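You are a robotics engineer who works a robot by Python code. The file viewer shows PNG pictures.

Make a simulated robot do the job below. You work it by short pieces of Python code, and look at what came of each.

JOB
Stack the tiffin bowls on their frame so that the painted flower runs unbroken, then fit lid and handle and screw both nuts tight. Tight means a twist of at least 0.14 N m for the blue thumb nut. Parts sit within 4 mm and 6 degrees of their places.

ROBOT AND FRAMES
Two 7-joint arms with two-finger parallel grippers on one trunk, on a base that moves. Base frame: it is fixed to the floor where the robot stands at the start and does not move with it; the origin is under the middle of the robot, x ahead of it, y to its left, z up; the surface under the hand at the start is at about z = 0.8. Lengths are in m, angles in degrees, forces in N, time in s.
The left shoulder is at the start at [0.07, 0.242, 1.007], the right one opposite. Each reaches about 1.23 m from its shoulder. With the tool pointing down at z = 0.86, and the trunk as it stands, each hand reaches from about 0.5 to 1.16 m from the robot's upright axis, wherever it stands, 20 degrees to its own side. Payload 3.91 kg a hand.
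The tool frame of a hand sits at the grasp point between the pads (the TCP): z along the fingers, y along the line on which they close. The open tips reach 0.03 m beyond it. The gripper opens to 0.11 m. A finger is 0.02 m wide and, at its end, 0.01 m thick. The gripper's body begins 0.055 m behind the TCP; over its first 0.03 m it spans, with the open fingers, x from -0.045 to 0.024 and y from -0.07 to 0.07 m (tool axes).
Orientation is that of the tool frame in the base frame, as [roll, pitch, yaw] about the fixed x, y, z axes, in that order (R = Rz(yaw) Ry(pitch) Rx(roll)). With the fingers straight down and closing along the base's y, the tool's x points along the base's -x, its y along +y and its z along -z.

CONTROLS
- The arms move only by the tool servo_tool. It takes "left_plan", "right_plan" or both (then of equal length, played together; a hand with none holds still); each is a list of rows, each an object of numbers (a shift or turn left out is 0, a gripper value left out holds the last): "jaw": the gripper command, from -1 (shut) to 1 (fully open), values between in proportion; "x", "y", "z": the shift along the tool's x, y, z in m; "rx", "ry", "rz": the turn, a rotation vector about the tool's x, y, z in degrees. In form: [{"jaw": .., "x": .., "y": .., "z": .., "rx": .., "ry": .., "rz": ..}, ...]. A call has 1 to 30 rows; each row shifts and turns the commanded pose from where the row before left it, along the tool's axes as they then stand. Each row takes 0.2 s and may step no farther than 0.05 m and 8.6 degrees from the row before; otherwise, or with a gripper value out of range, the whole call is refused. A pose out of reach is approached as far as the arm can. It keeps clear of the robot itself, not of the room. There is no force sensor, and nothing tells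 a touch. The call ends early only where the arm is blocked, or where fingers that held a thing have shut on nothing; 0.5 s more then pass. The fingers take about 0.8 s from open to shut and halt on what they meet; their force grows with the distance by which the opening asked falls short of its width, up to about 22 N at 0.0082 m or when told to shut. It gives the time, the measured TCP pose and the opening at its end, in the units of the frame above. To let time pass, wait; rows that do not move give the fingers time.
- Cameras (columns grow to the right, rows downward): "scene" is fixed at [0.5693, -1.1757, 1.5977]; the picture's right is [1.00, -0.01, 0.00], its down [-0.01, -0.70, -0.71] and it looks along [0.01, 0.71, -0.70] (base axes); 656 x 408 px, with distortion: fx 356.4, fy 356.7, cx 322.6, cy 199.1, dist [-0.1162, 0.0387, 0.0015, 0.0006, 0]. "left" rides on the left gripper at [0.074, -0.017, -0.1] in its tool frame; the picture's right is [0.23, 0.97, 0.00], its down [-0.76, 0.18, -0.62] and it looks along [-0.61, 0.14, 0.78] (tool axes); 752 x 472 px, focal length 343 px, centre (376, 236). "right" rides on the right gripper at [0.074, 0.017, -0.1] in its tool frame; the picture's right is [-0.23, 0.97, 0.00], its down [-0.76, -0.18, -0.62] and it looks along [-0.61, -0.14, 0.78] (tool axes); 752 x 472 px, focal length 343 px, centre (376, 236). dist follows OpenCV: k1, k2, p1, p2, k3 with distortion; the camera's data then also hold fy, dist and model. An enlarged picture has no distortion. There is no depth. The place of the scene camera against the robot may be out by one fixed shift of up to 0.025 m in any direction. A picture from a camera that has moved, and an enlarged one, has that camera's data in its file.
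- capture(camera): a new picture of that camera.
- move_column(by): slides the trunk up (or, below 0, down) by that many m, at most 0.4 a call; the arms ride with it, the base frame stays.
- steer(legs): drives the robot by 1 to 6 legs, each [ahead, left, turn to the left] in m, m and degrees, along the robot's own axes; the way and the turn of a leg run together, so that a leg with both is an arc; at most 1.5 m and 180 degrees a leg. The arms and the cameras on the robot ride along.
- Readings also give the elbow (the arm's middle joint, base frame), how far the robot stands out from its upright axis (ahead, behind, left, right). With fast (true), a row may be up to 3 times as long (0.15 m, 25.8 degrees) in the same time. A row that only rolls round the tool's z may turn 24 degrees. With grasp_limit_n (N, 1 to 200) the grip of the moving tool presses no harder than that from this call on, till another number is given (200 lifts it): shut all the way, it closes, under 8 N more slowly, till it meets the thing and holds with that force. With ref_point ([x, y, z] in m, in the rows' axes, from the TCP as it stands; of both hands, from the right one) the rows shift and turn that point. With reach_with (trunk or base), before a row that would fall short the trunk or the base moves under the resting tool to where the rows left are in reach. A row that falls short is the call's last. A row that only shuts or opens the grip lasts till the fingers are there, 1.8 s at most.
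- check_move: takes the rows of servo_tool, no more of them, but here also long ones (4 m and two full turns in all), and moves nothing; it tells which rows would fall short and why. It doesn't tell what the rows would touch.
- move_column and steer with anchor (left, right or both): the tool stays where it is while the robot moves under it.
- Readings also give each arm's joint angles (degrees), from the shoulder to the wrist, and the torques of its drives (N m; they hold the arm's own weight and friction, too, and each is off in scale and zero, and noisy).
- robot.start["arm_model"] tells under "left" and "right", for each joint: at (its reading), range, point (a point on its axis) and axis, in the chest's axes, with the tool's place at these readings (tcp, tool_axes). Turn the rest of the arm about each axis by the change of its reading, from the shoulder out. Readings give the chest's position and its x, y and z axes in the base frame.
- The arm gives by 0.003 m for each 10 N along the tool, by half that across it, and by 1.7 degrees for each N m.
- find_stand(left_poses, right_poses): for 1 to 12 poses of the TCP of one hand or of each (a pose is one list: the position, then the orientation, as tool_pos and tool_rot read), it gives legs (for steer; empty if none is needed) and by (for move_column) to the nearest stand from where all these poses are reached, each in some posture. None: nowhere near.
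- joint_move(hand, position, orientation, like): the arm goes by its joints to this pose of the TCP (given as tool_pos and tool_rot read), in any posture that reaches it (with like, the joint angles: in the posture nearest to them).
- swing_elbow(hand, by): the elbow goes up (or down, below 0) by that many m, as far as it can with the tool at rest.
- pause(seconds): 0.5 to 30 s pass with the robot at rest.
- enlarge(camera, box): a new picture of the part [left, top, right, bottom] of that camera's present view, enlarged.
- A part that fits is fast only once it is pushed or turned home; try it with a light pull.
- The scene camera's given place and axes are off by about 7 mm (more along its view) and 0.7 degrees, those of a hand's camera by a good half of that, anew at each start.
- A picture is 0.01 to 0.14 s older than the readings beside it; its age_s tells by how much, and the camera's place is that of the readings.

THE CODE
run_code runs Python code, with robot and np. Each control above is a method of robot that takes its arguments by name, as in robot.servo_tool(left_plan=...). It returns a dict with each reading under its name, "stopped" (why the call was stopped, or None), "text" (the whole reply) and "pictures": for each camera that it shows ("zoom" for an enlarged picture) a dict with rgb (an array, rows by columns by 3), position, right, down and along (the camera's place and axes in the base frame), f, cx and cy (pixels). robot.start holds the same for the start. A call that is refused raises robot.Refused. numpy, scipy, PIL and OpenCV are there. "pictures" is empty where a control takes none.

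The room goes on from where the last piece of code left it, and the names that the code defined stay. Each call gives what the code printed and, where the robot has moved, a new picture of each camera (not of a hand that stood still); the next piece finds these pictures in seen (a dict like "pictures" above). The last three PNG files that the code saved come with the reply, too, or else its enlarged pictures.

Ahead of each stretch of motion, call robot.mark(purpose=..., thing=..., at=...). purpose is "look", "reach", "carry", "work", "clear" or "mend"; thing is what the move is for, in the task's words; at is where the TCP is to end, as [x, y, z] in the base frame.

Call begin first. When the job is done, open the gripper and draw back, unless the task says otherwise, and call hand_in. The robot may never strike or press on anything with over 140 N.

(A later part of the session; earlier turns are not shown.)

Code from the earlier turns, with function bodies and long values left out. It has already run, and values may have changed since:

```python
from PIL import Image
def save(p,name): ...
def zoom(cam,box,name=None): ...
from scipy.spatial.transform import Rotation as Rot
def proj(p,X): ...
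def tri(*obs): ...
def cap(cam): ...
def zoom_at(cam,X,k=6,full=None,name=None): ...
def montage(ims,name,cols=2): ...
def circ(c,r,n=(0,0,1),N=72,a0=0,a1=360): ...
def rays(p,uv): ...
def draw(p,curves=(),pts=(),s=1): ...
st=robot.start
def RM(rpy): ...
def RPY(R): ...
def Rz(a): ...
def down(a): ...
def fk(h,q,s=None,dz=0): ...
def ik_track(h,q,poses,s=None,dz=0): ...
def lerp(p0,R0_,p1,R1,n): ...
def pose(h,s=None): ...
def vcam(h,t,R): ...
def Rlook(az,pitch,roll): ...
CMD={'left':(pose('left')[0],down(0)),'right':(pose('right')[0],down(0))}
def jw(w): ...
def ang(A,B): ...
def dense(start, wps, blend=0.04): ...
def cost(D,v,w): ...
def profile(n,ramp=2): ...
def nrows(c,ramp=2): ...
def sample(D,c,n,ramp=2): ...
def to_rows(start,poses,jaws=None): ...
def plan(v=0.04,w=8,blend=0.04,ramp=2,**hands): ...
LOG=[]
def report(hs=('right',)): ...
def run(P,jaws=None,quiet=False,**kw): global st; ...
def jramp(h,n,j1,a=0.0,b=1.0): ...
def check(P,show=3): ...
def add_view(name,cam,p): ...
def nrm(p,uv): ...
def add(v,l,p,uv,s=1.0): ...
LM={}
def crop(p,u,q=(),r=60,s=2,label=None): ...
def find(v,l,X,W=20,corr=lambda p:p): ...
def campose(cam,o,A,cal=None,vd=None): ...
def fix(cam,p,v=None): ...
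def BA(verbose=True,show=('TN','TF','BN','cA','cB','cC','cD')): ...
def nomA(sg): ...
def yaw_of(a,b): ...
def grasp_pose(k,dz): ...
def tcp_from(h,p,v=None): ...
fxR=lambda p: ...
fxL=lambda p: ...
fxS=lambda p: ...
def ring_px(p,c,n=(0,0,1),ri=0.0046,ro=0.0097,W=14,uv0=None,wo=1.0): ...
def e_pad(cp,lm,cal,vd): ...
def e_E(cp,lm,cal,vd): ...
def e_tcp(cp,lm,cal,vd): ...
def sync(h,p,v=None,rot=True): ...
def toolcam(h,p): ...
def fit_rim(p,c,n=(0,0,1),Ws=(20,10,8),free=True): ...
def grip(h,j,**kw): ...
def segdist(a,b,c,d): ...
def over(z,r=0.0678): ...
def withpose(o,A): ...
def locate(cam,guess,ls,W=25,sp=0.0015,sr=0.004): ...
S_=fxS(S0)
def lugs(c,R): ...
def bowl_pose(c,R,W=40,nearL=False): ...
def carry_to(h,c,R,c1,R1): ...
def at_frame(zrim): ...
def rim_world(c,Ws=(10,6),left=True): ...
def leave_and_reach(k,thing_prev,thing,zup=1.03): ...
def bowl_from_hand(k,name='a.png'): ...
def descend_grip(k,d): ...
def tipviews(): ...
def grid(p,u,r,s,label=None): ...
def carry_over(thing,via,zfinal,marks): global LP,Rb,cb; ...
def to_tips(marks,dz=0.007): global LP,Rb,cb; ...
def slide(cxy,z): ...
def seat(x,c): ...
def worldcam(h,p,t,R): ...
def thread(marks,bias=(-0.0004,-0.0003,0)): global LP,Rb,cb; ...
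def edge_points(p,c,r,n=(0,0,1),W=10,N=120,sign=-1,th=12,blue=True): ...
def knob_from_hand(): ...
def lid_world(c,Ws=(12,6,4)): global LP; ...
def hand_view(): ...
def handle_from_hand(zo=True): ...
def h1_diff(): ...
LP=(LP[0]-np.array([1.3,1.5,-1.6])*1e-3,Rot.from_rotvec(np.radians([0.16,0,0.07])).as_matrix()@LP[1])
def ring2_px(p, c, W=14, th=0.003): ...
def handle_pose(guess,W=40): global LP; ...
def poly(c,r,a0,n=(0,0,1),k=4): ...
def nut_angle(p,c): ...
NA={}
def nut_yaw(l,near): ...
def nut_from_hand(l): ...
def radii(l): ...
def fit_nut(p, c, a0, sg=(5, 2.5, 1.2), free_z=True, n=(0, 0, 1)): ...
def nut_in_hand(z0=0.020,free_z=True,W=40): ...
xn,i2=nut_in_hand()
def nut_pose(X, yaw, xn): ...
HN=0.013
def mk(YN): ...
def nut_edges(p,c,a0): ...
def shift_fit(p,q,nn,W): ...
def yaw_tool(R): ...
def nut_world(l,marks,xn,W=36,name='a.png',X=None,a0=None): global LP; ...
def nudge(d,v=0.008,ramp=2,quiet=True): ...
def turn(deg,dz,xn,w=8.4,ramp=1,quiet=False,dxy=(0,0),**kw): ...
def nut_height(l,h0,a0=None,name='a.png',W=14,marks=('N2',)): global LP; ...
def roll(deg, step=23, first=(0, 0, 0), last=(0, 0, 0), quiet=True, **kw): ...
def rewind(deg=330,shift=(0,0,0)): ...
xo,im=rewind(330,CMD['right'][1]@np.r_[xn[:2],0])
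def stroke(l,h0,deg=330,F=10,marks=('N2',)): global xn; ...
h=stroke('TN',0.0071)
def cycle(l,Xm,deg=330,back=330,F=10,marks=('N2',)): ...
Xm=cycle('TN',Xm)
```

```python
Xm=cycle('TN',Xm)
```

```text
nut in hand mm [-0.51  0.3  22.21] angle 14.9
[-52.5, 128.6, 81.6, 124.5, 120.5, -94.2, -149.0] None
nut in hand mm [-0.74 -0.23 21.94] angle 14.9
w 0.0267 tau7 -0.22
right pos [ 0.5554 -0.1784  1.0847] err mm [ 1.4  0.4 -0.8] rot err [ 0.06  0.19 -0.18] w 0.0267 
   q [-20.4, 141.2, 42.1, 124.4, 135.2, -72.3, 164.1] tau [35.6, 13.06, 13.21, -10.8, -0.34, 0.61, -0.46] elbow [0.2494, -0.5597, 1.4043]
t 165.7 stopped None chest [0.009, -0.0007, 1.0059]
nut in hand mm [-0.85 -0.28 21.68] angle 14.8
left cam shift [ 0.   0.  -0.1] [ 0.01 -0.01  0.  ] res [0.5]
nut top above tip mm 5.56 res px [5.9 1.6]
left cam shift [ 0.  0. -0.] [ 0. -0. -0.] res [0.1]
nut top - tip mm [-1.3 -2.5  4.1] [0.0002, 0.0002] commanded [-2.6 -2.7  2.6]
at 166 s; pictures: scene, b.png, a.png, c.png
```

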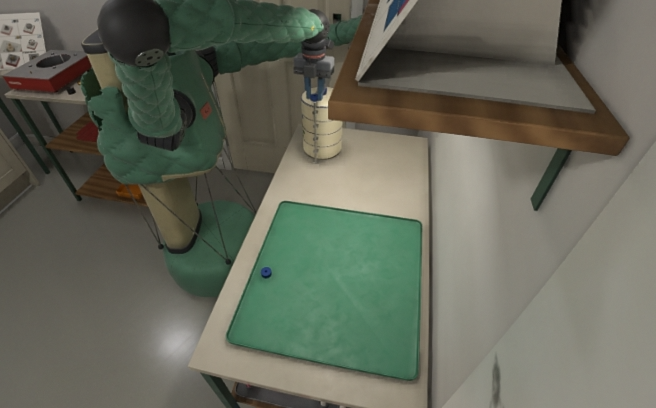

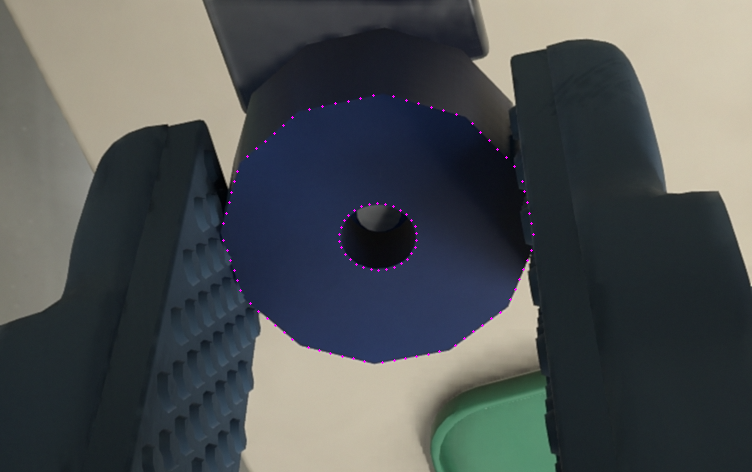

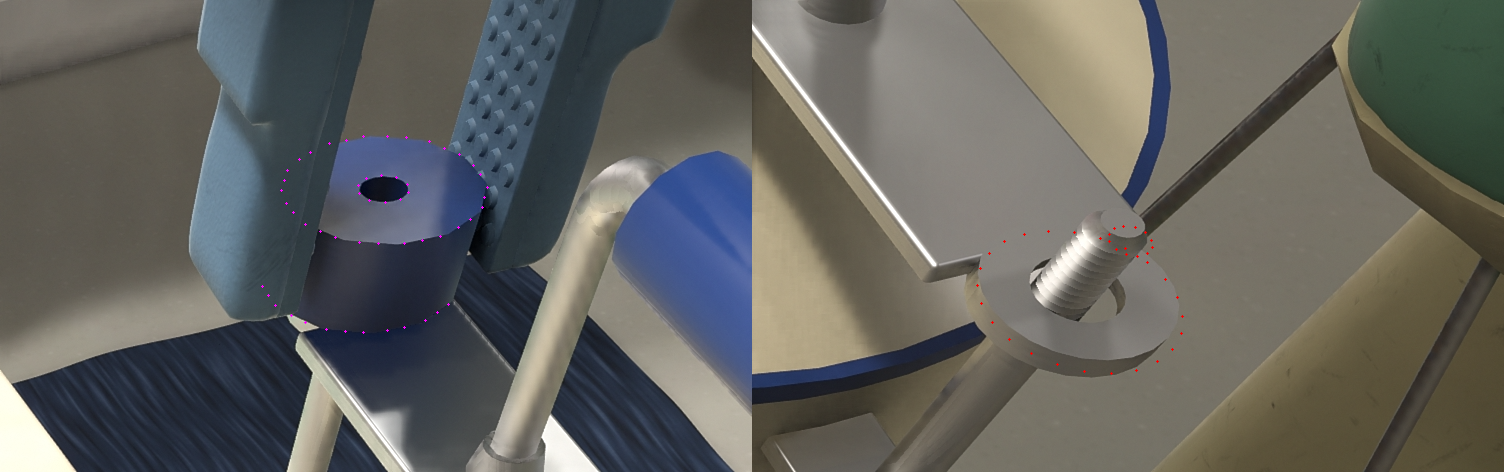

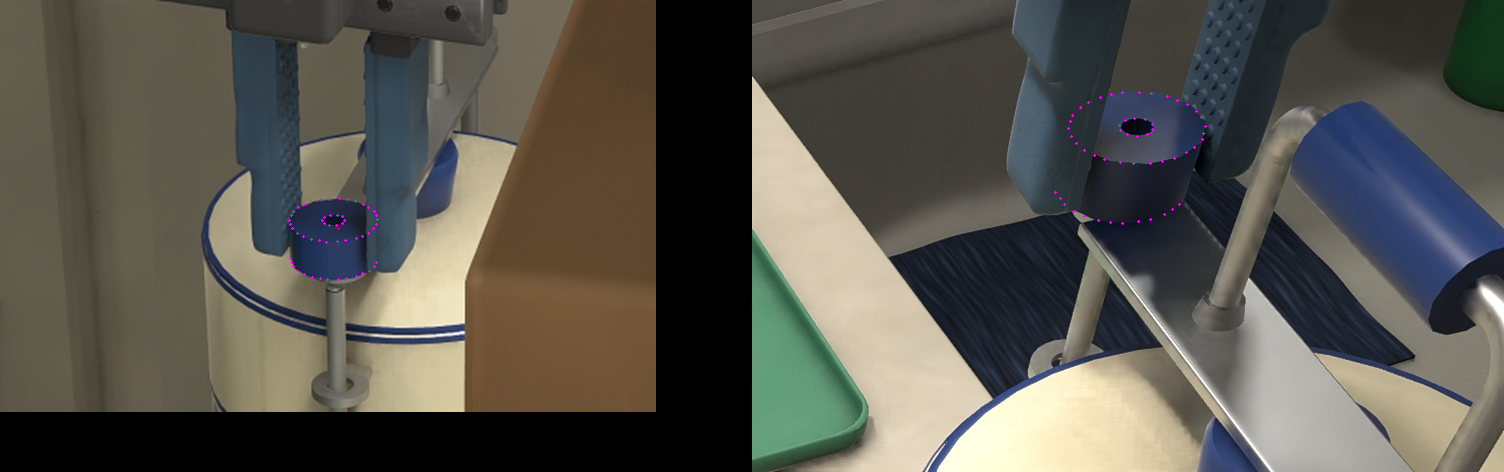

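```python
def cycle(l,Xm,deg=330,back=330,F=10,marks=('N2',),dxy=(0,0)):
    xo,_=rewind(back,np.r_[dxy,0.6*(0.0205-xn[2])])
    if np.linalg.norm(xo[:2]-[-0.0005,0])>0.002 or not 0.0188<xo[2]<0.023:
        nudge(CMD['right'][1]@np.r_[0.6*xo[:2],0.8*(xo[2]-0.0204)],ramp=0)
    h=stroke(l,Xm[2]-LM[l][2],deg,F,marks)
    return nut_world(l,list(marks),xn,X=Xm-[0,0,0.001*deg/360],W=14,name='c.png')
Xm=cycle('TN',Xm,deg=180,dxy=(0.0002,0.0004))
```

```text
nut in hand mm [-2.36  1.78 20.86] angle 14.7
[-51.3, 129.0, 79.9, 124.5, 120.9, -93.2, -149.5] None
nut in hand mm [-1.47 -0.23 20.62] angle 14.7
w 0.0268 tau7 -0.28
right pos [ 0.555  -0.1801  1.0848] err mm [1.2 0.  0.8] rot err [0.   0.   0.12] w 0.0273 
   q [-26.8, 136.5, 50.3, 124.5, 130.4, -77.5, 18.8] tau [37.15, 15.47, 14.41, -11.23, -0.45, 0.46, -0.32] elbow [0.277, -0.5954, 1.3632]
t 174.4 stopped None chest [0.008, -0.0007, 1.0041]
nut in hand mm [-0.42 -0.19 20.28] angle 4.1
left cam shift [ 0. -0.  0.] [-0.01 -0.    0.01] res [0.4]
nut top above tip mm 5.24 res px [10.8  3. ]
left cam shift [ 0. -0.  0.] [-0. -0.  0.] res [0.2]
nut top - tip mm [-1.2 -3.4  3.8] [0.0001, 0.0001] commanded [-1.7 -3.2  2.4]
at 174 s; pictures: scene, right, b.png, a.png, c.png
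```

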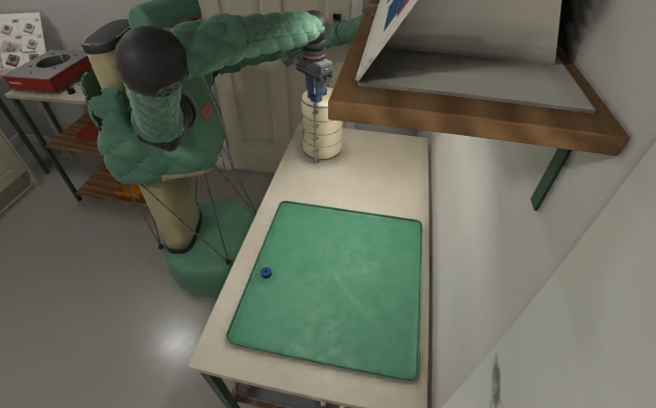

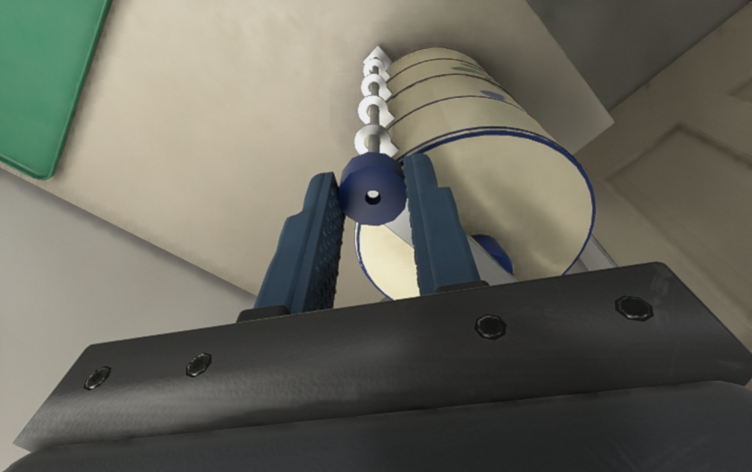

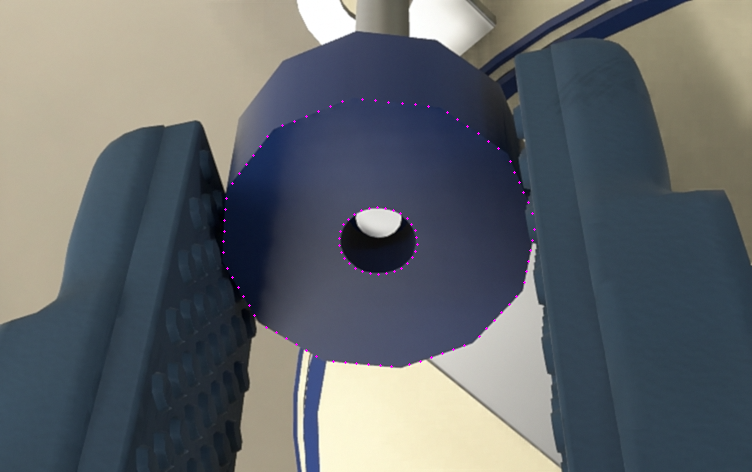

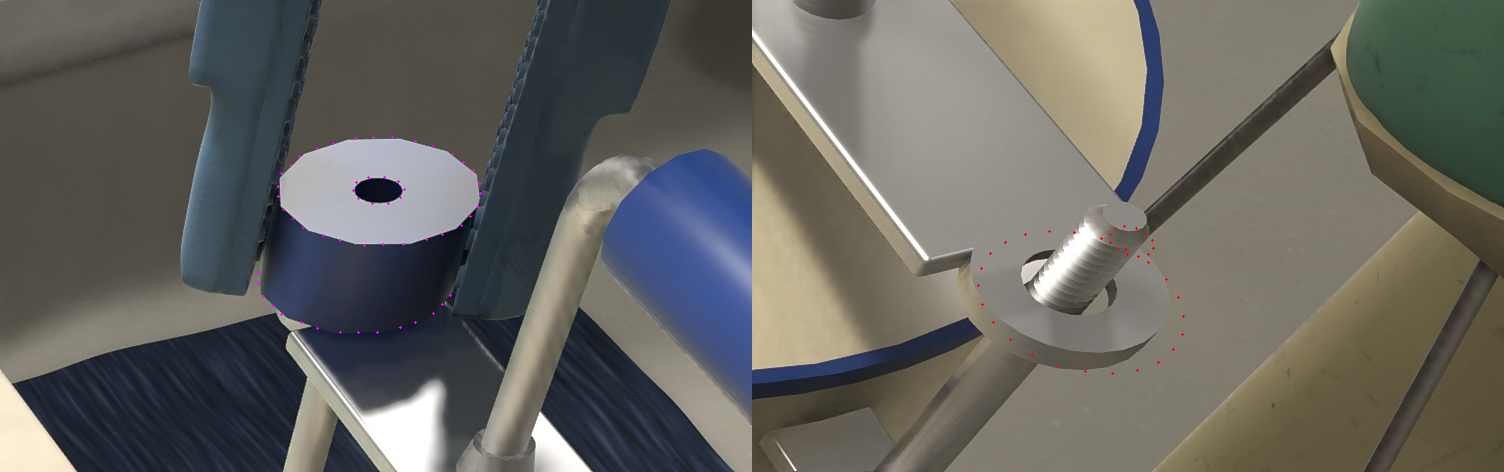

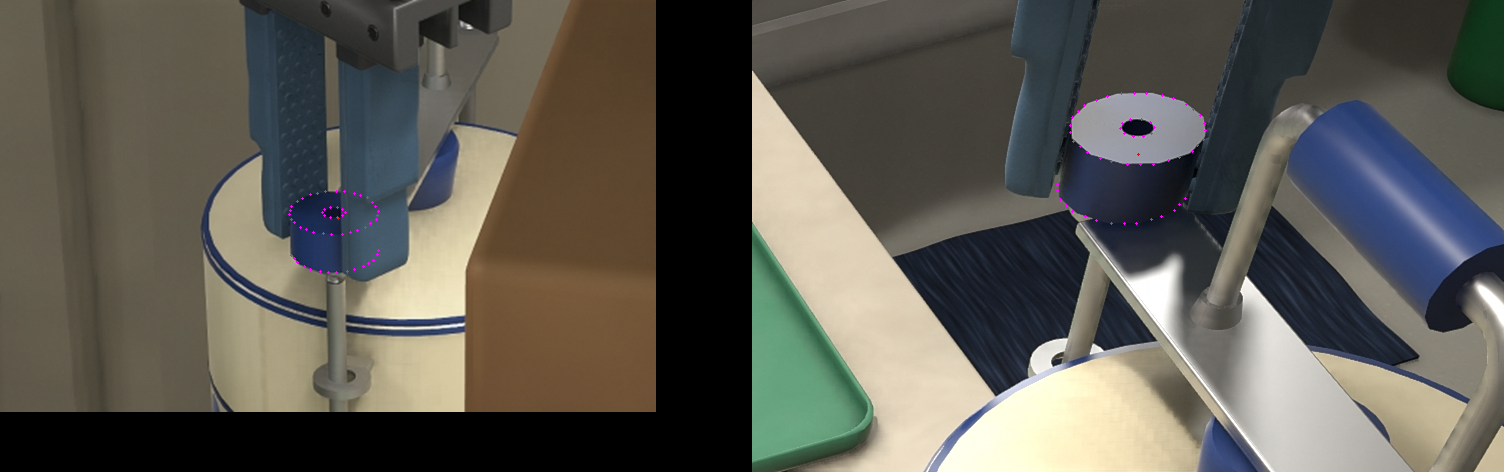

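```python
r=robot.check_move(right_plan=[{'rz':5}]);print(r.keys(),r['text'])
t7=np.array([s['right_joint torques'][6] for c,s in LOG]);print(t7[:50].mean(),t7[:50].std(),t7[50:])
fx=withpose(*LP)
montage([zoom_at('scene',Xm-[0,0,0.012],22,S_),zoom_at('left',Xm-[0,0,0.012],14,fx(cap('left')))],'a.png')
def tip_depth(x):
    pt=toolcam('right',cap('right'));z=toolcam('right',zoom_at('right',x[:3],12,pt));c=x[:3]+[0,0,0.004]
    return z,draw(z,[circ(x[:3],0.0035,N=24),circ(c,0.002,N=24)])
z,im=tip_depth(xn);Image.fromarray(im).save('b.png')
```

```text
dict_keys(['stopped', 'text', 'every row is in reach', 'pictures']) every row is in reach
-0.32300000000000006 0.05539855593785816 [-0.22 -0.35 -0.42 -0.26 -0.28 -0.21 -0.54 -0.26 -0.24 -0.33 -0.29 -0.3  -0.38 -0.4  -0.33 -0.33 -0.23 -0.39 -0.39 -0.22 -0.46 -0.39 -0.24 -0.4
 -0.28 -0.32]
at 174 s; pictures: scene, a.png, b.png
```

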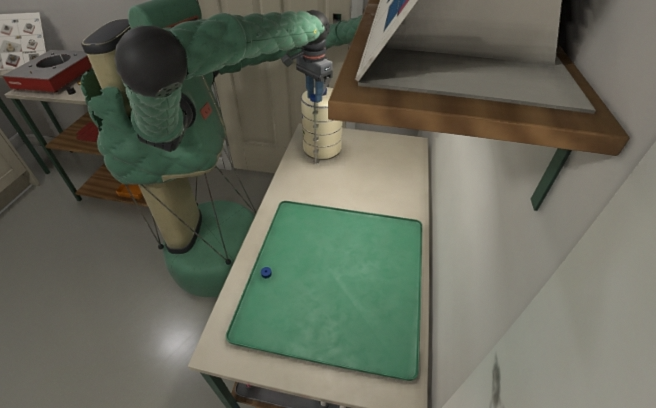

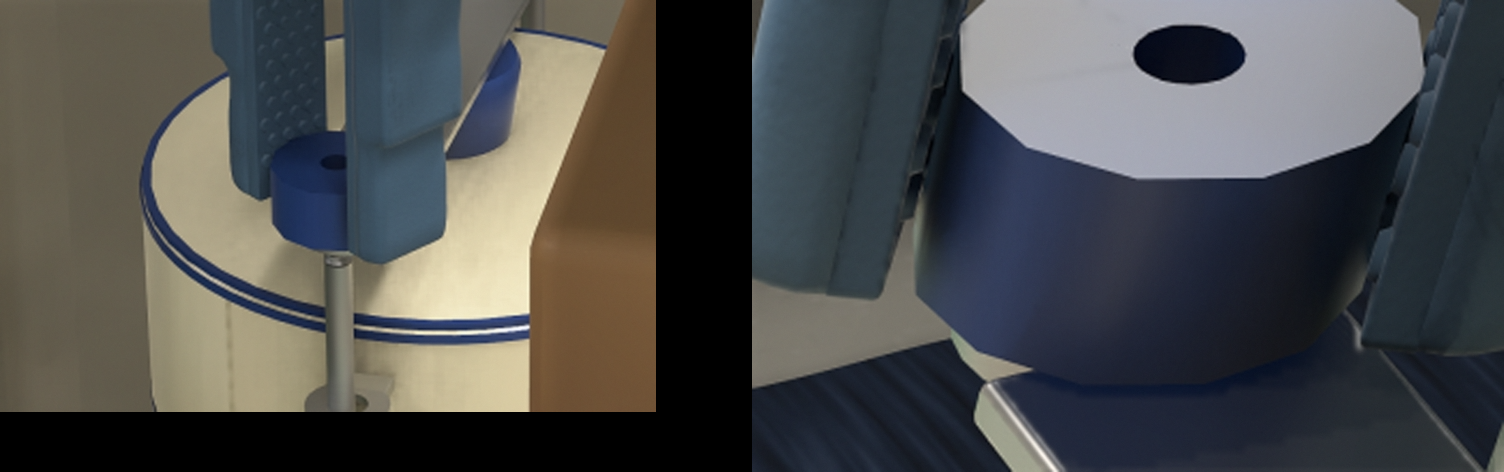

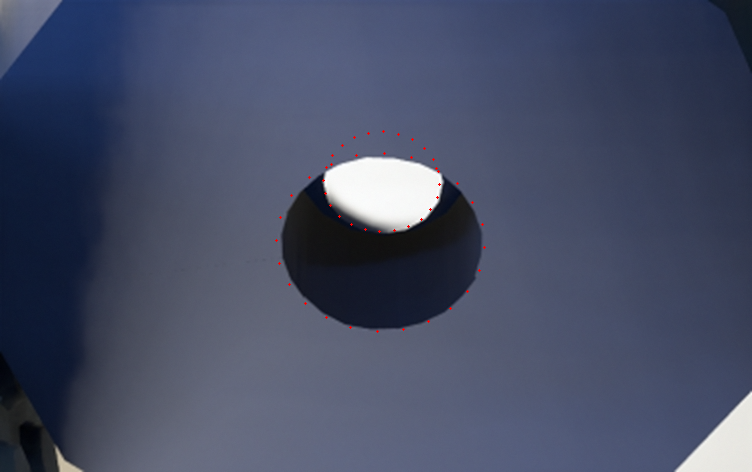

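```python
T0=-0.323
def twist(deg,l,F=None,w=3,marks=('N2',)):
    global xn,Xm
    kw={} if F is None else dict(grasp_limit_n=F)
    turn(deg,0,np.array([0,0,xn[2]]),w=w,ramp=0,quiet=True,**kw)
    xn,im=nut_in_hand();Image.fromarray(im).save('b.png')
    lag=np.degrees(Rot.from_matrix(pose('right')[1]@CMD['right'][1].T).as_rotvec())[2]
    print('yaw',round(yaw_tool(CMD['right'][1]),1),'nut world angle mod 30',round((yaw_tool(pose('right')[1])-xn[3])%30,1),'tau7',round(st['right_joint torques'][6]-T0,2),'lag',round(lag,2),'w',st['right_width'],'q7',st['right_joint angles'][6],st['stopped'])
    nut_height(l,0.004,marks=marks,W=25)
print('before',round((yaw_tool(pose('right')[1])-xn[3])%30,1))
twist(12,'TN',F=200)
```

```text
before 7.6
nut in hand mm [ 0.72 -0.27 20.02] angle 25.0
yaw 29.6 nut world angle mod 30 4.9 tau7 -0.04 lag 0.32 w 0.0269 q7 31.3 None
left cam shift [ 0. -0. -0.] [-0. -0.  0.] res [0.1]
nut top above tip mm 5.26 res px [9.4 2.6]
at 176 s; pictures: scene, right, b.png, a.png
```

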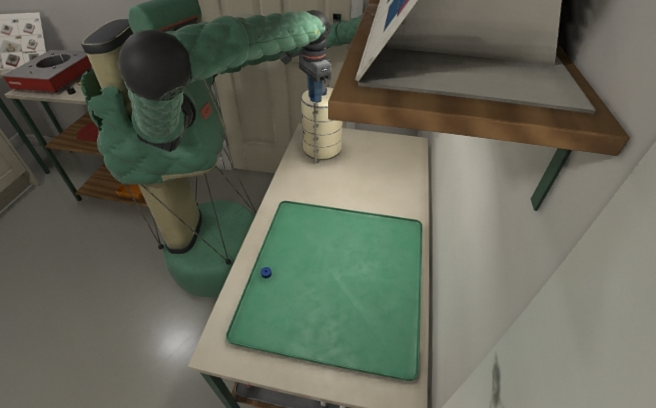

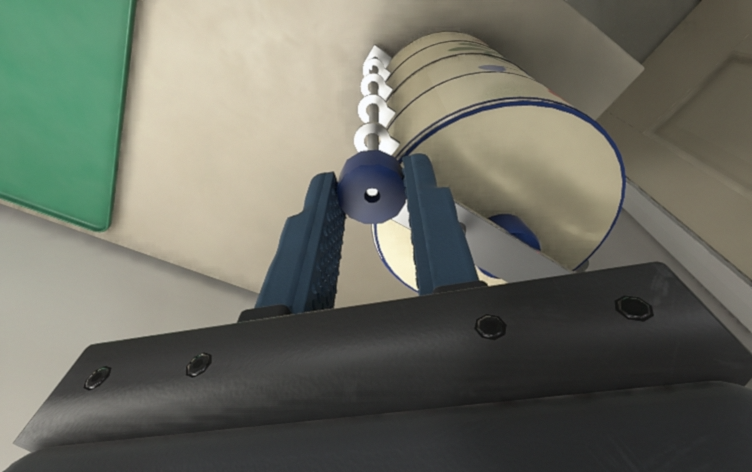

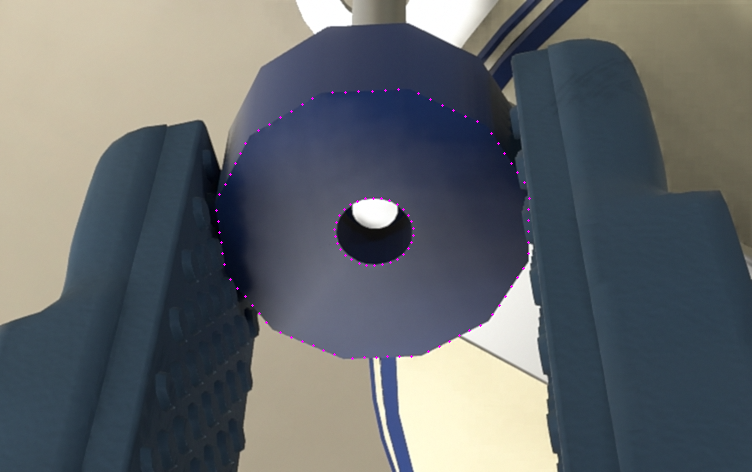

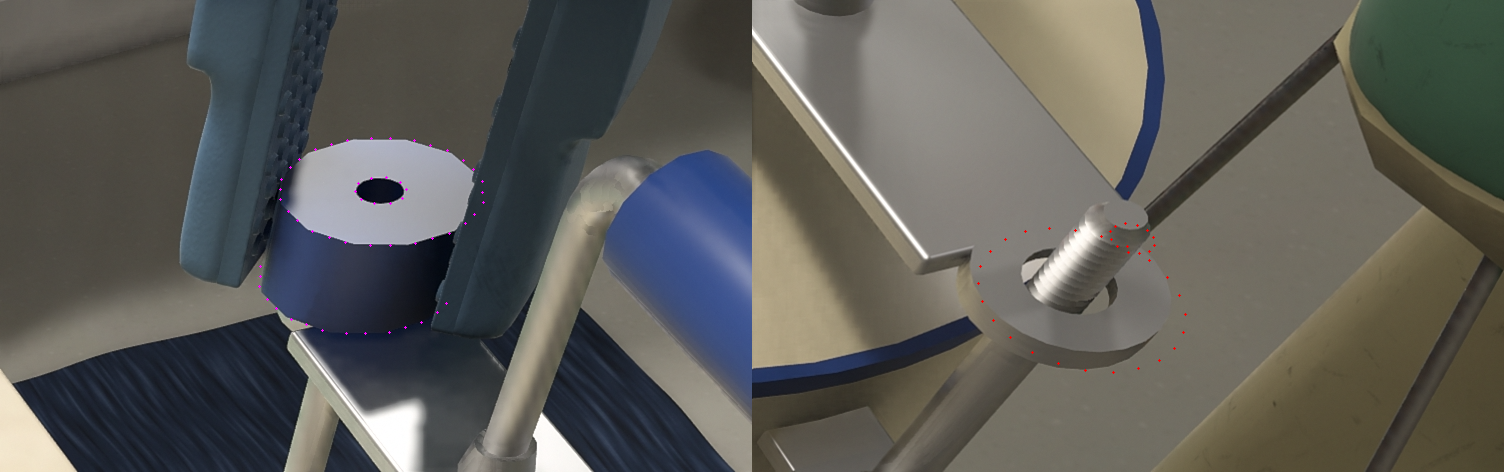

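```python
twist(18,'TN')
def tau_avg(n=4):
    v=[st['right_joint torques'][6]]+[robot.pause(seconds=0.5)['right_joint torques'][6] for _ in range(n)]
    print('tau7-T0',np.round(np.array(v)-T0,2),'mean',round(np.mean(v)-T0,3))
tau_avg(3)
```

```text
nut in hand mm [ 1.92 -0.32 20.14] angle 7.8
yaw 11.6 nut world angle mod 30 4.5 tau7 0.04 lag 0.72 w 0.0268 q7 49.2 None
left cam shift [ 0. -0.  0.] [-0.  0.  0.] res [0.1]
nut top above tip mm 6.1 res px [-0.7 -0.2]
tau7-T0 [0.04 0.19 0.18 0.27] mean 0.173
at 179 s; pictures: scene, right, b.png, a.png
```

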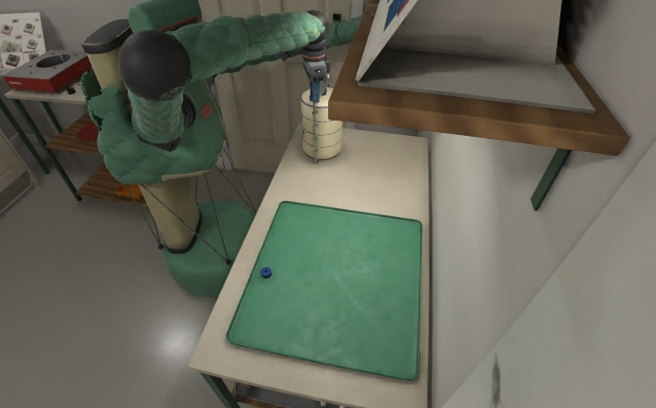

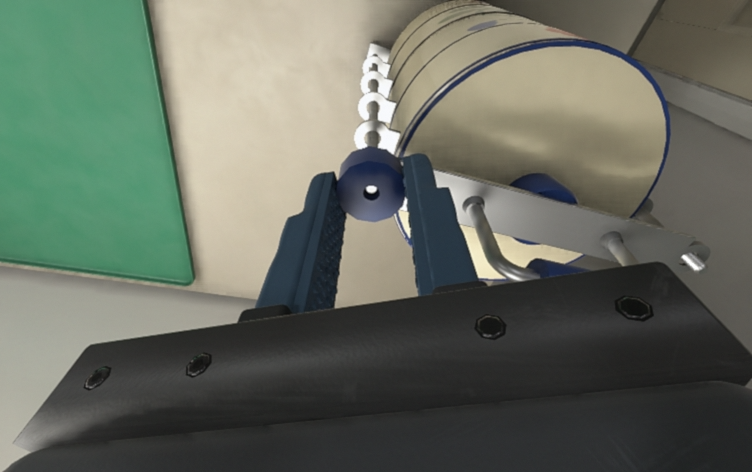

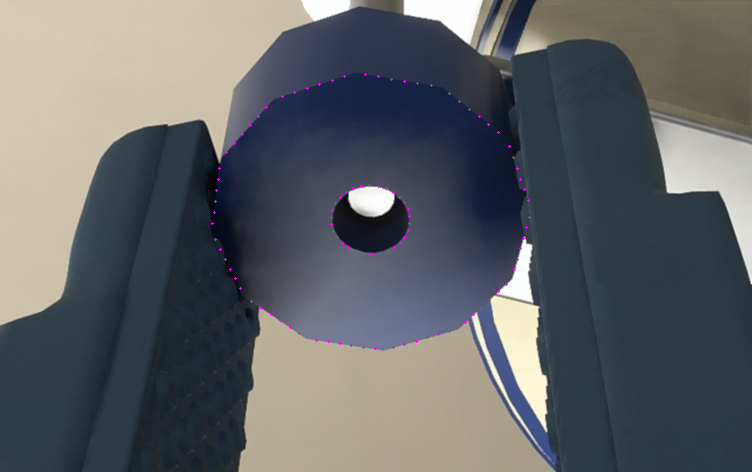

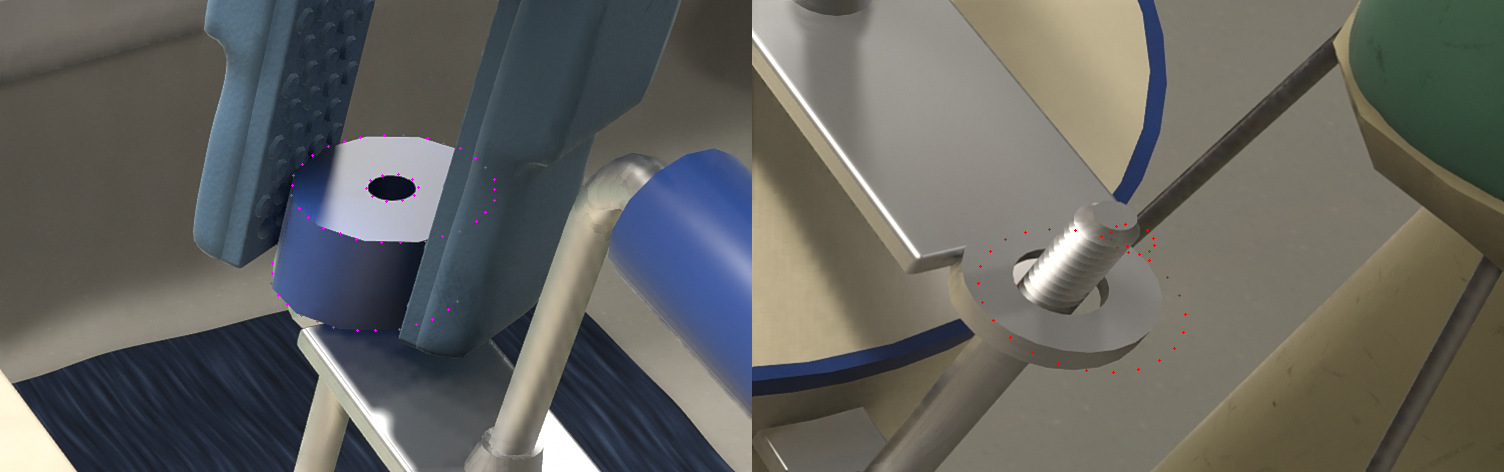

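```python
v=[robot.pause(seconds=0.5) for _ in range(5)];st={**st,**v[-1]}
print([round(r['right_joint torques'][6]-T0,2) for r in v],np.mean([r['right_joint torques'][6]-T0 for r in v]));report()
xn,im=nut_in_hand()
```

```text
[0.3, 0.2, 0.26, 0.24, 0.19] 0.24100000000000002
right pos [ 0.5557 -0.179   1.0841] err mm [1.9 1.1 0.1] rot err [ 0.12 -0.08  0.42] w 0.0269 
   q [-27.9, 135.9, 51.7, 124.6, 129.7, -78.1, 49.4] tau [40.57, 14.42, 16.19, -11.84, -0.26, 0.33, -0.13] elbow [0.2829, -0.5984, 1.3552]
t 181.3 stopped None chest [0.009, -0.0009, 1.006]
nut in hand mm [ 1.97 -0.27 20.08] angle 7.6
at 181 s; pictures: scene, 694_zoom.png
```

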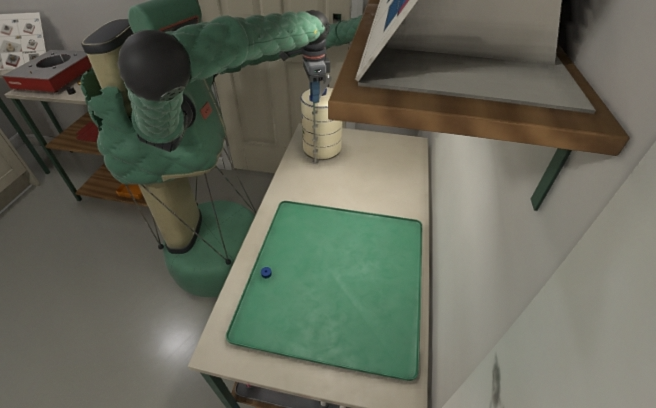

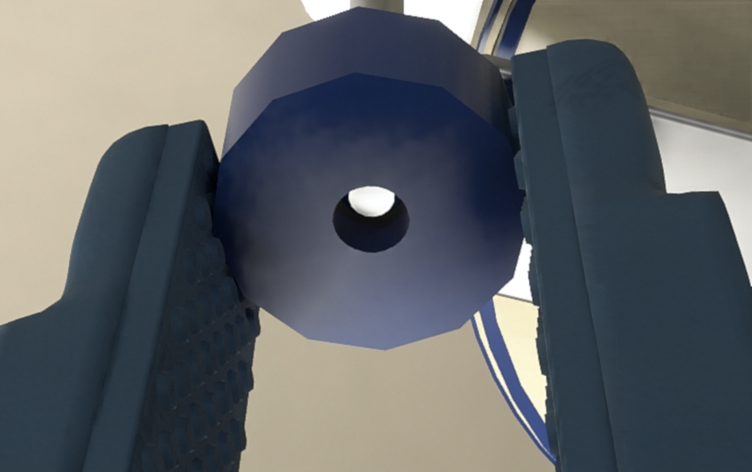

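```python
NA['N2']=19.0
gN=(np.r_[LM['N2'][:2],0.8360],down(nut_yaw('N2',154)));print(nut_yaw('N2',154))
p,R=CMD['right'];b=np.array([0.0005,0.0003,0.0008]);CMD['right']=(p+b,R);p=p+b
Pn=plan(v=0.04,w=8.2,blend=0.02,right=[(np.r_[p[:2],1.128],R),(np.array([0.53,-0.28,1.11]),down(38)),(gN[0]+[0,0,0.045],gN[1])]);n=len(Pn['right'])
txt=robot.check_move(right_plan=to_rows(CMD['right'],Pn['right']))['text'];print(n,txt,[q[0].round(3) for q in Pn['right'][:5]])
assert txt.startswith('every')
robot.mark(purpose='clear',thing='first blue thumb nut',at=p.tolist())
grip('right',jw(0.038),quiet=True)
xo,_=nut_in_hand();print('nut world angle after release',(yaw_tool(pose('right')[1])-xo[3])%30,'tau7',st['right_joint torques'][6]-T0)
robot.mark(purpose='reach',thing='second blue thumb nut',at=gN[0].tolist())
run(Pn)
dN=nut_from_hand('N2')
```

```text
154.0
21 every row is in reach [array([ 0.554, -0.18 ,  1.098]), array([ 0.553, -0.184,  1.122]), array([ 0.546, -0.214,  1.122]), array([ 0.539, -0.244,  1.117]), array([ 0.532, -0.273,  1.11 ])]
nut in hand mm [ 1.73 -0.55 19.79] angle 6.8
nut world angle after release 4.661290340004028 tau7 0.05299999999999999
right pos [ 0.4302 -0.6496  0.8811] err mm [ 1.6 -2.4  0.1] rot err [0.22 0.23 0.4 ] w 0.0376 
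   q [-44.5, 70.2, 64.0, 125.8, 88.5, -112.2, -135.2] tau [10.28, 28.02, 19.81, 1.46, -0.31, 0.5, -0.18] elbow [-0.0235, -0.7641, 0.8871]
t 187.1 stopped None chest [0.0071, -0.0027, 1.0052]
N2 diff [-1.9  1.8  0. ]
at 187 s; pictures: scene, right, b.png
```

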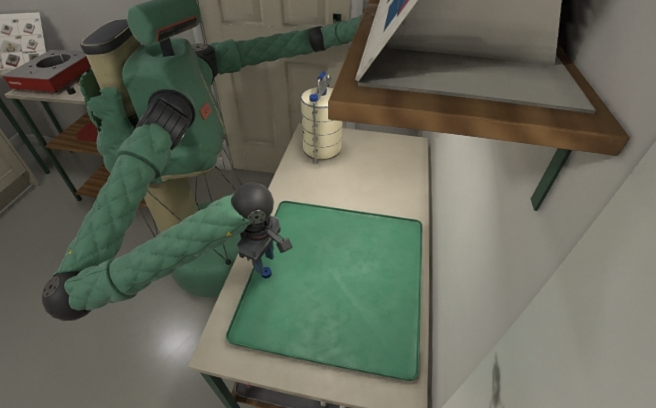

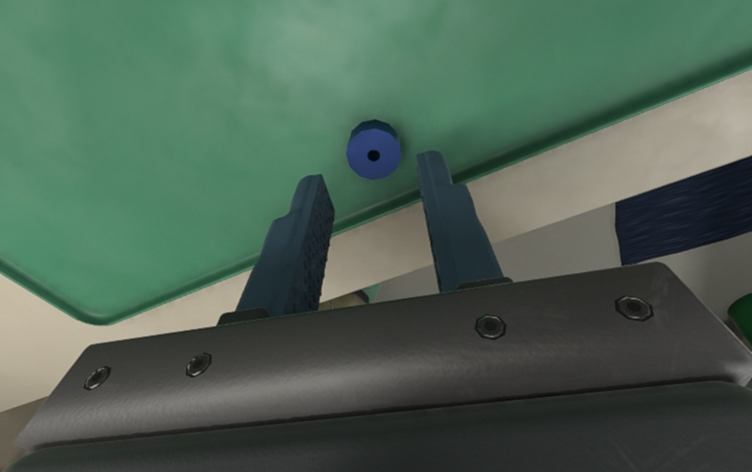

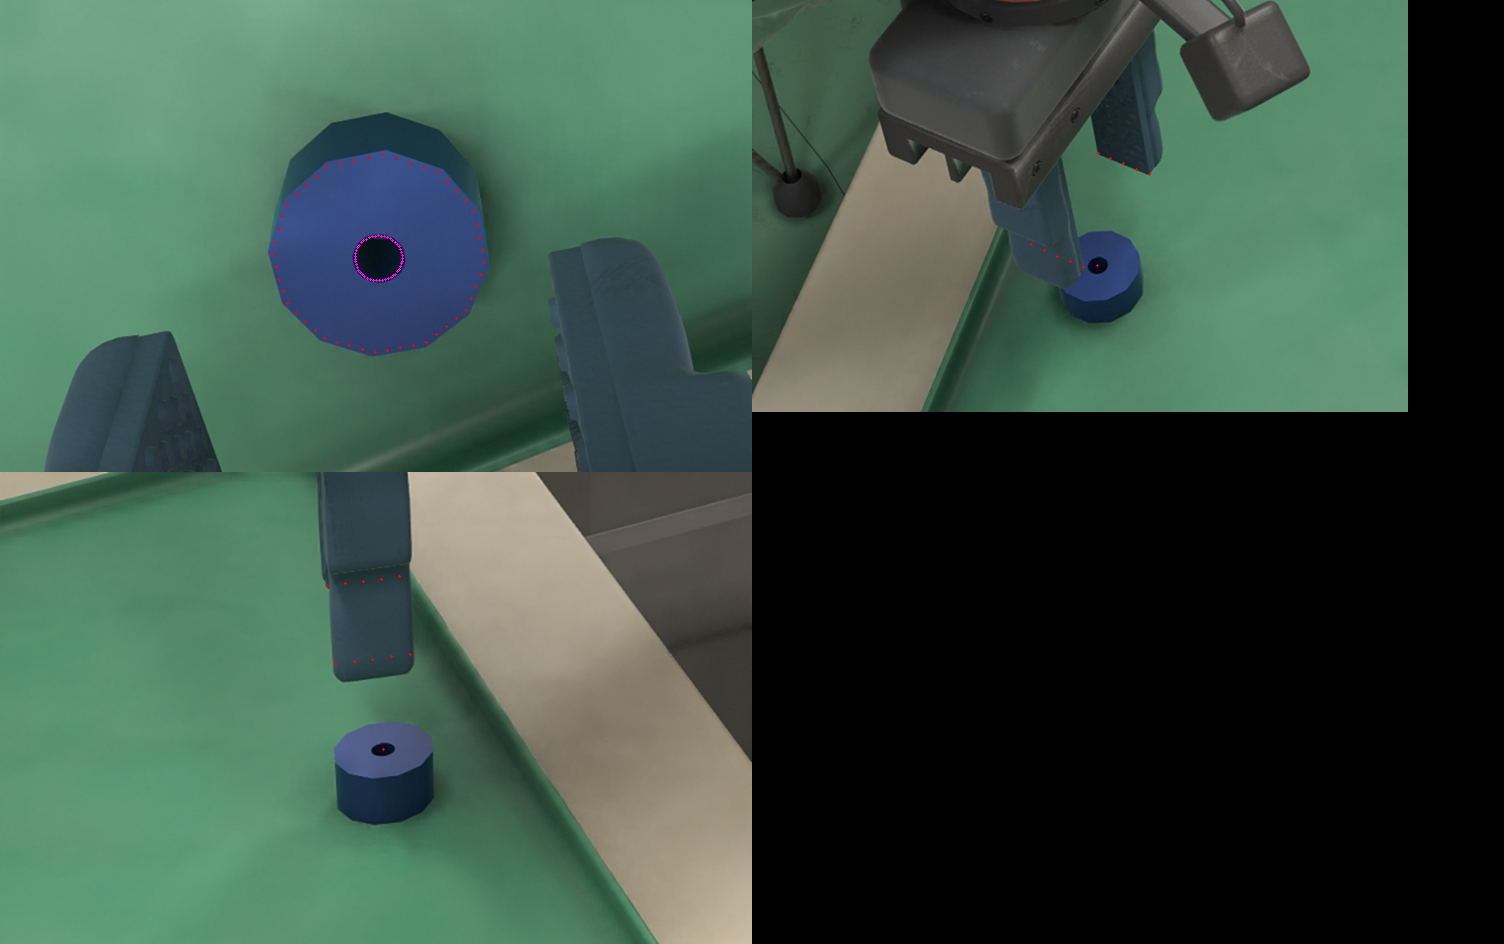

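```python
LP_frame=LP
LP,_=locate('left',LP,['N2'],sp=0.0004,sr=0.0004)
NT=nut_world('TN',[],xn,X=LM['TN']+[-0.0025,-0.003,0.004],W=20,a0=4.6,name='c.png')
TV=tipviews();TC={k:proj(p,LM[k[1]])[0] for k,p in TV.items()}
montage([grid(TV[k],TC[k],60,4,''.join(k)) for k in TV if k[1]=='TF'],'b.png',2)
CMD['right']=(CMD['right'][0]-dN*0.45,CMD['right'][1])
Pn=plan(v=0.018,ramp=3,right=[gN]);run(Pn,quiet=True)
xn,i1=nut_in_hand()
assert np.linalg.norm(xn[:2])<0.003
grip('right',-1)
xn,i2=nut_in_hand();montage([i1,i2],'a.png')
```

```text
left cam shift [-0.  0. -0.] [ 0.  0. -0.] res [0.1]
nut top - tip mm [-3.5 -2.9  3.6] [0.0001, 0.0001] commanded [-125.6 -470.9 -200.3]
nut in hand mm [-0.21  2.   20.26] angle 16.6
right pos [ 0.4289 -0.6465  0.8347] err mm [ 0.3  0.7 -1.3] rot err [0.17 0.36 0.3 ] w 0.0262 
   q [-45.6, 68.3, 60.0, 126.6, 84.9, -108.5, -136.0] tau [8.22, 27.87, 19.48, 1.91, -0.29, 0.27, -0.37] elbow [-0.0373, -0.7565, 0.8769]
t 189.4 stopped None chest [0.007, -0.0027, 1.0052]
nut in hand mm [-1.35 -0.33 19.8 ] angle 14.9
at 189 s; pictures: scene, right, c.png, b.png, a.png
```

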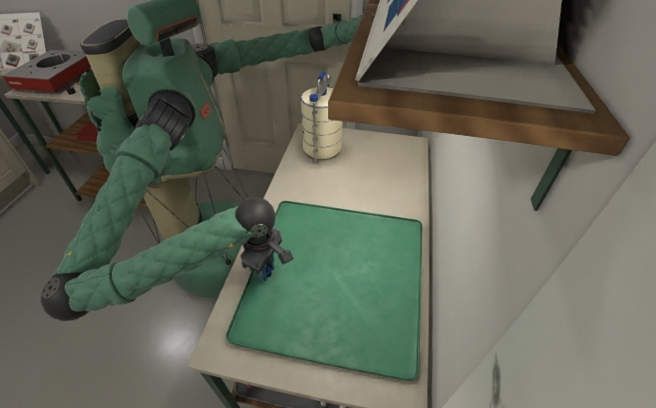

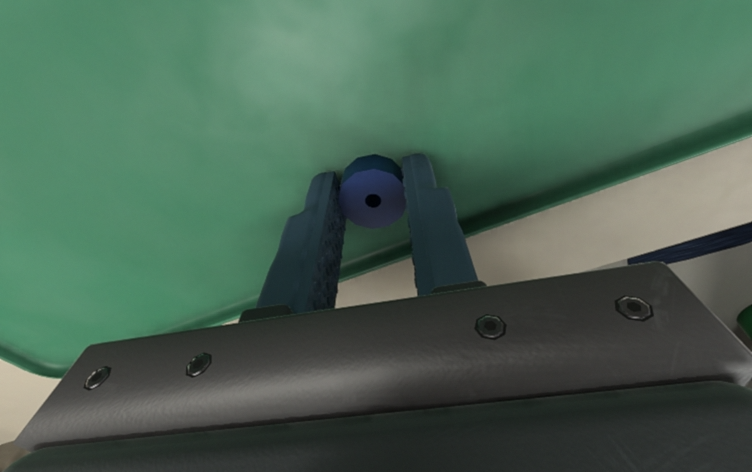

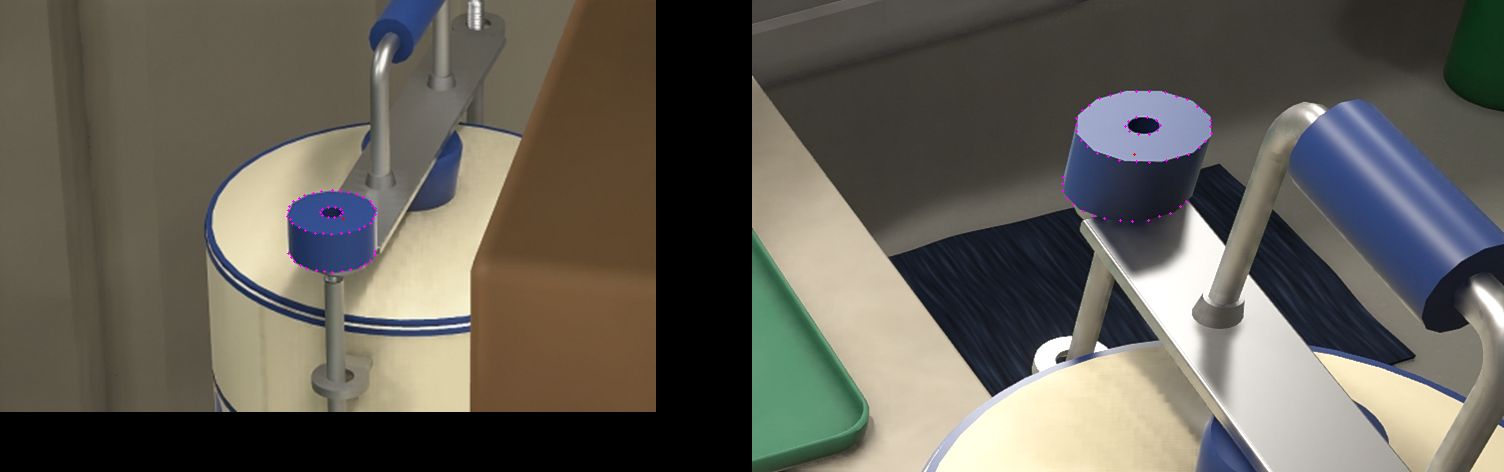

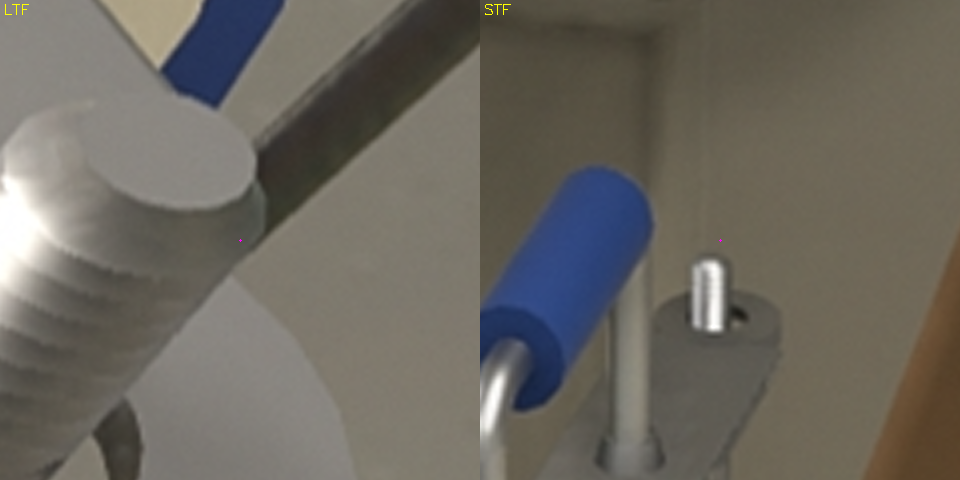

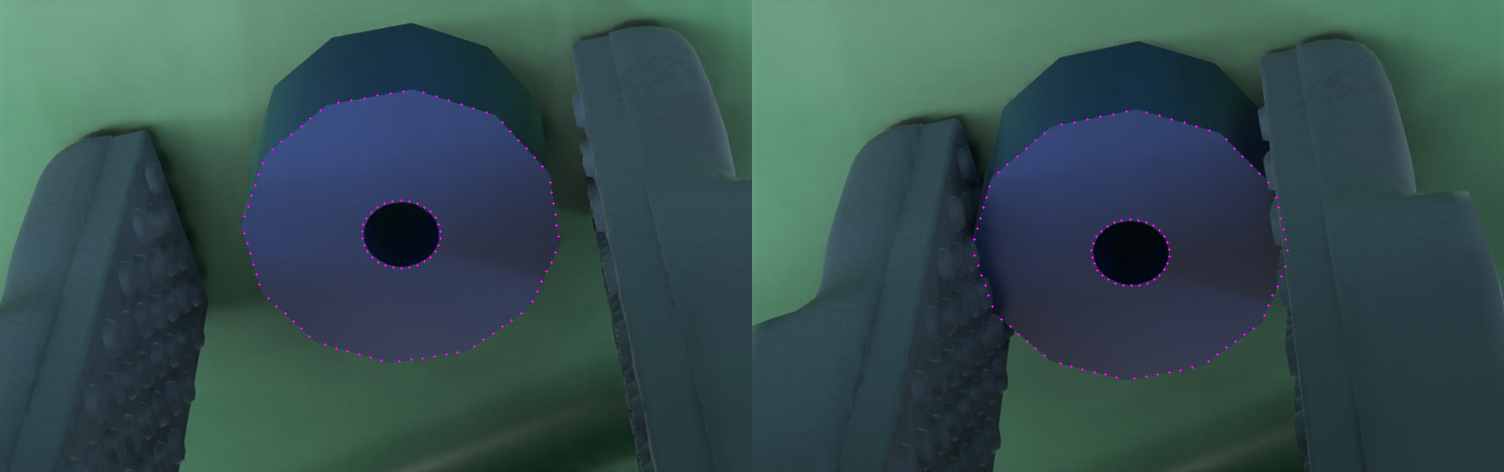

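```python
TF2,e=tri((TV['L','TF'],*(TC['L','TF']+[-18,-23])),(TV['S','TF'],*(TC['S','TF']+[-2.5,4.3])));print((TF2-LM['TF'])*1e3,e)
TF_old,TN_old=LM['TF'].copy(),LM['TN'].copy();LM['TF']=np.r_[TF2[:2],TF_old[2]];LM['TN']=np.r_[NT[:2],TN_old[2]];print(np.linalg.norm(LM['TF']-LM['TN']),yaw_of('TN','TF'))
p0,R0_=CMD['right']
def mk(YN): return plan(v=0.036,w=7.5,blend=0.03,ramp=3,right=[(np.r_[p0[:2],0.89],R0_),(np.array([0.51,-0.29,1.155]),down(YN-26)),nut_pose(np.r_[LM['TF'][:2],1.14],YN,xn),nut_pose(LM['TF']+[0,0,HN+0.025],YN,xn)])
Q=ik_track('right',st['right_joint angles'],mk(215)['right']);q=Q[-1]
for qq in Q[::3]+[q]: print(qq.round(0),fk('right',qq)[2][3].round(2))
YN=float(215+(q[6]+160));Pn=mk(YN);print(YN,[a[0].round(3) for a in Pn['right'][-7:]])
print(len(Pn['right']),robot.check_move(right_plan=to_rows(CMD['right'],Pn['right']))['text'])
```

```text
[-1.6599 -3.3412 -0.8978] [0.0002, 0.0002]
0.16602938910769435 73.49209865493897
[ -45.   69.   60.  126.   85. -109. -136.] [-0.03 -0.76  0.88]
[ -43.   74.   64.  127.   92. -113. -133.] [ 0.   -0.77  0.91]
[ -40.   84.   64.  130.  102. -111. -128.] [ 0.06 -0.78  0.98]
[ -38.   95.   65.  130.  112. -108. -125.] [ 0.13 -0.78  1.06]
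[ -37.  108.   68.  128.  120. -103. -126.] [ 0.2  -0.75  1.16]
[ -37.  120.   72.  123.  126. -100. -128.] [ 0.26 -0.69  1.24]
[ -41.  132.   74.  119.  128.  -94. -133.] [ 0.33 -0.62  1.29]
[ -45.  143.   77.  113.  128.  -91. -138.] [ 0.4  -0.54  1.32]
[ -50.  147.   78.  110.  125.  -88. -140.] [ 0.43 -0.51  1.31]
[ -50.  147.   78.  111.  125.  -88. -140.] [ 0.44 -0.51  1.3 ]
235.03301811772766 [array([ 0.56 , -0.141,  1.158]), array([ 0.571, -0.108,  1.158]), array([ 0.582, -0.074,  1.159]), array([ 0.594, -0.04 ,  1.159]), array([ 0.6  , -0.02 ,  1.146]), array([ 0.601, -0.02 ,  1.128]), array([ 0.601, -0.02 ,  1.119])]
26 right hand would fall short: row 24 (row 24: joint 2 at its end (1 is at the shoulder); short by 0.016 m and 1.0 degrees; another posture of the arm reaches the last pose; with reach_with the robot looks for a place from which the rows are in reach)
at 189 s; pictures: scene
```

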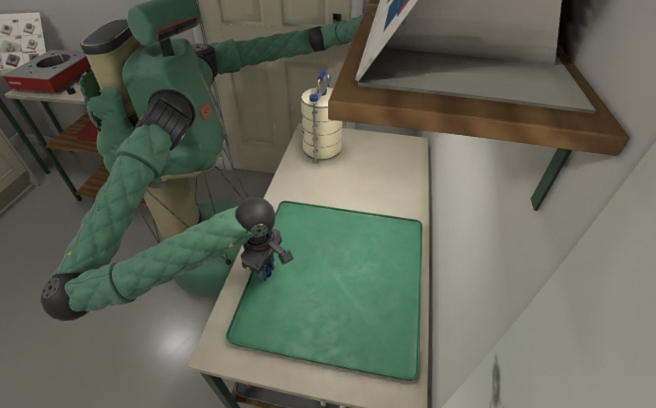

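```python
def turned(a,dx=0,dy=0):
    s=dict(st);s['chest axes']=(Rz(a)@np.array(st['chest axes']).T).T.tolist();s['chest position']=(Rz(a)@np.array(st['chest position'])+[dx,dy,0]).tolist();return s
for a,dz in((0,0.2),(8,0),(12,0),(15,0)):
    s=turned(a);s0=(Rz(a)@np.r_[p0[:2],max(0.93,p0[2]+dz)],Rz(a)@R0_)
    D=dense(s0,[(np.array([0.54,-0.29,1.155]),down(195+a)),nut_pose(np.r_[LM['TF'][:2],1.14],225+a,xn),nut_pose(LM['TF']+[0,0,0.004],225+a,xn)])[::4]
    Q=ik_track('right',st['right_joint angles'],D,s=s,dz=dz)
    ql=ik_track('left',st['left_joint angles'],[fk('left',st['left_joint angles'])[:2]]*3,s=s,dz=dz)[-1]
    print(a,dz,Q[-1].round(0),'max q2',max(q[1] for q in Q).round(0),'min q6',min(q[5] for q in Q).round(0),fk('right',Q[-1],s,dz)[2][3].round(2),'left',ql.round(0),fk('left',ql,s,dz)[2][3].round(2))
print(st['robot x, y, heading'],st['stands out'])
save(zoom('scene',[120,150,340,330]),'a.png')
# static marks for the left camera: tray corners
fx=withpose(*LP);Lf=fx(cap('left'));save(Lf,'b.png')
```

```text
0 0.2 [ -66.  147.   72.  121.  105.  -76. -142.] max q2 147.0 min q6 -108.0 [ 0.51 -0.51  1.39] left [ 75.  33. -67.  91. -41.  70. -85.] [0.53 0.51 1.1 ]
8 0 [ -52.  139.   77.  117.  121.  -89. -152.] max q2 139.0 min q6 -115.0 [ 0.49 -0.51  1.27] left [ 89.  20. -64.  80. -35.  77. -77.] [0.53 0.47 1.01]
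12 0 [ -52.  134.   78.  120.  120.  -91. -154.] max q2 135.0 min q6 -115.0 [ 0.51 -0.51  1.25] left [ 90.  14. -65.  77. -35.  78. -79.] [0.52 0.46 1.02]
15 0 [ -53.  130.   79.  121.  120.  -93. -155.] max q2 131.0 min q6 -115.0 [ 0.52 -0.51  1.23] left [ 90.  10. -65.  75. -35.  79. -80.] [0.51 0.45 1.02]
[0.0002, -0.0004, -0.3] [0.924, 0.27, 0.582, 0.843]
at 189 s; pictures: a.png, b.png
```

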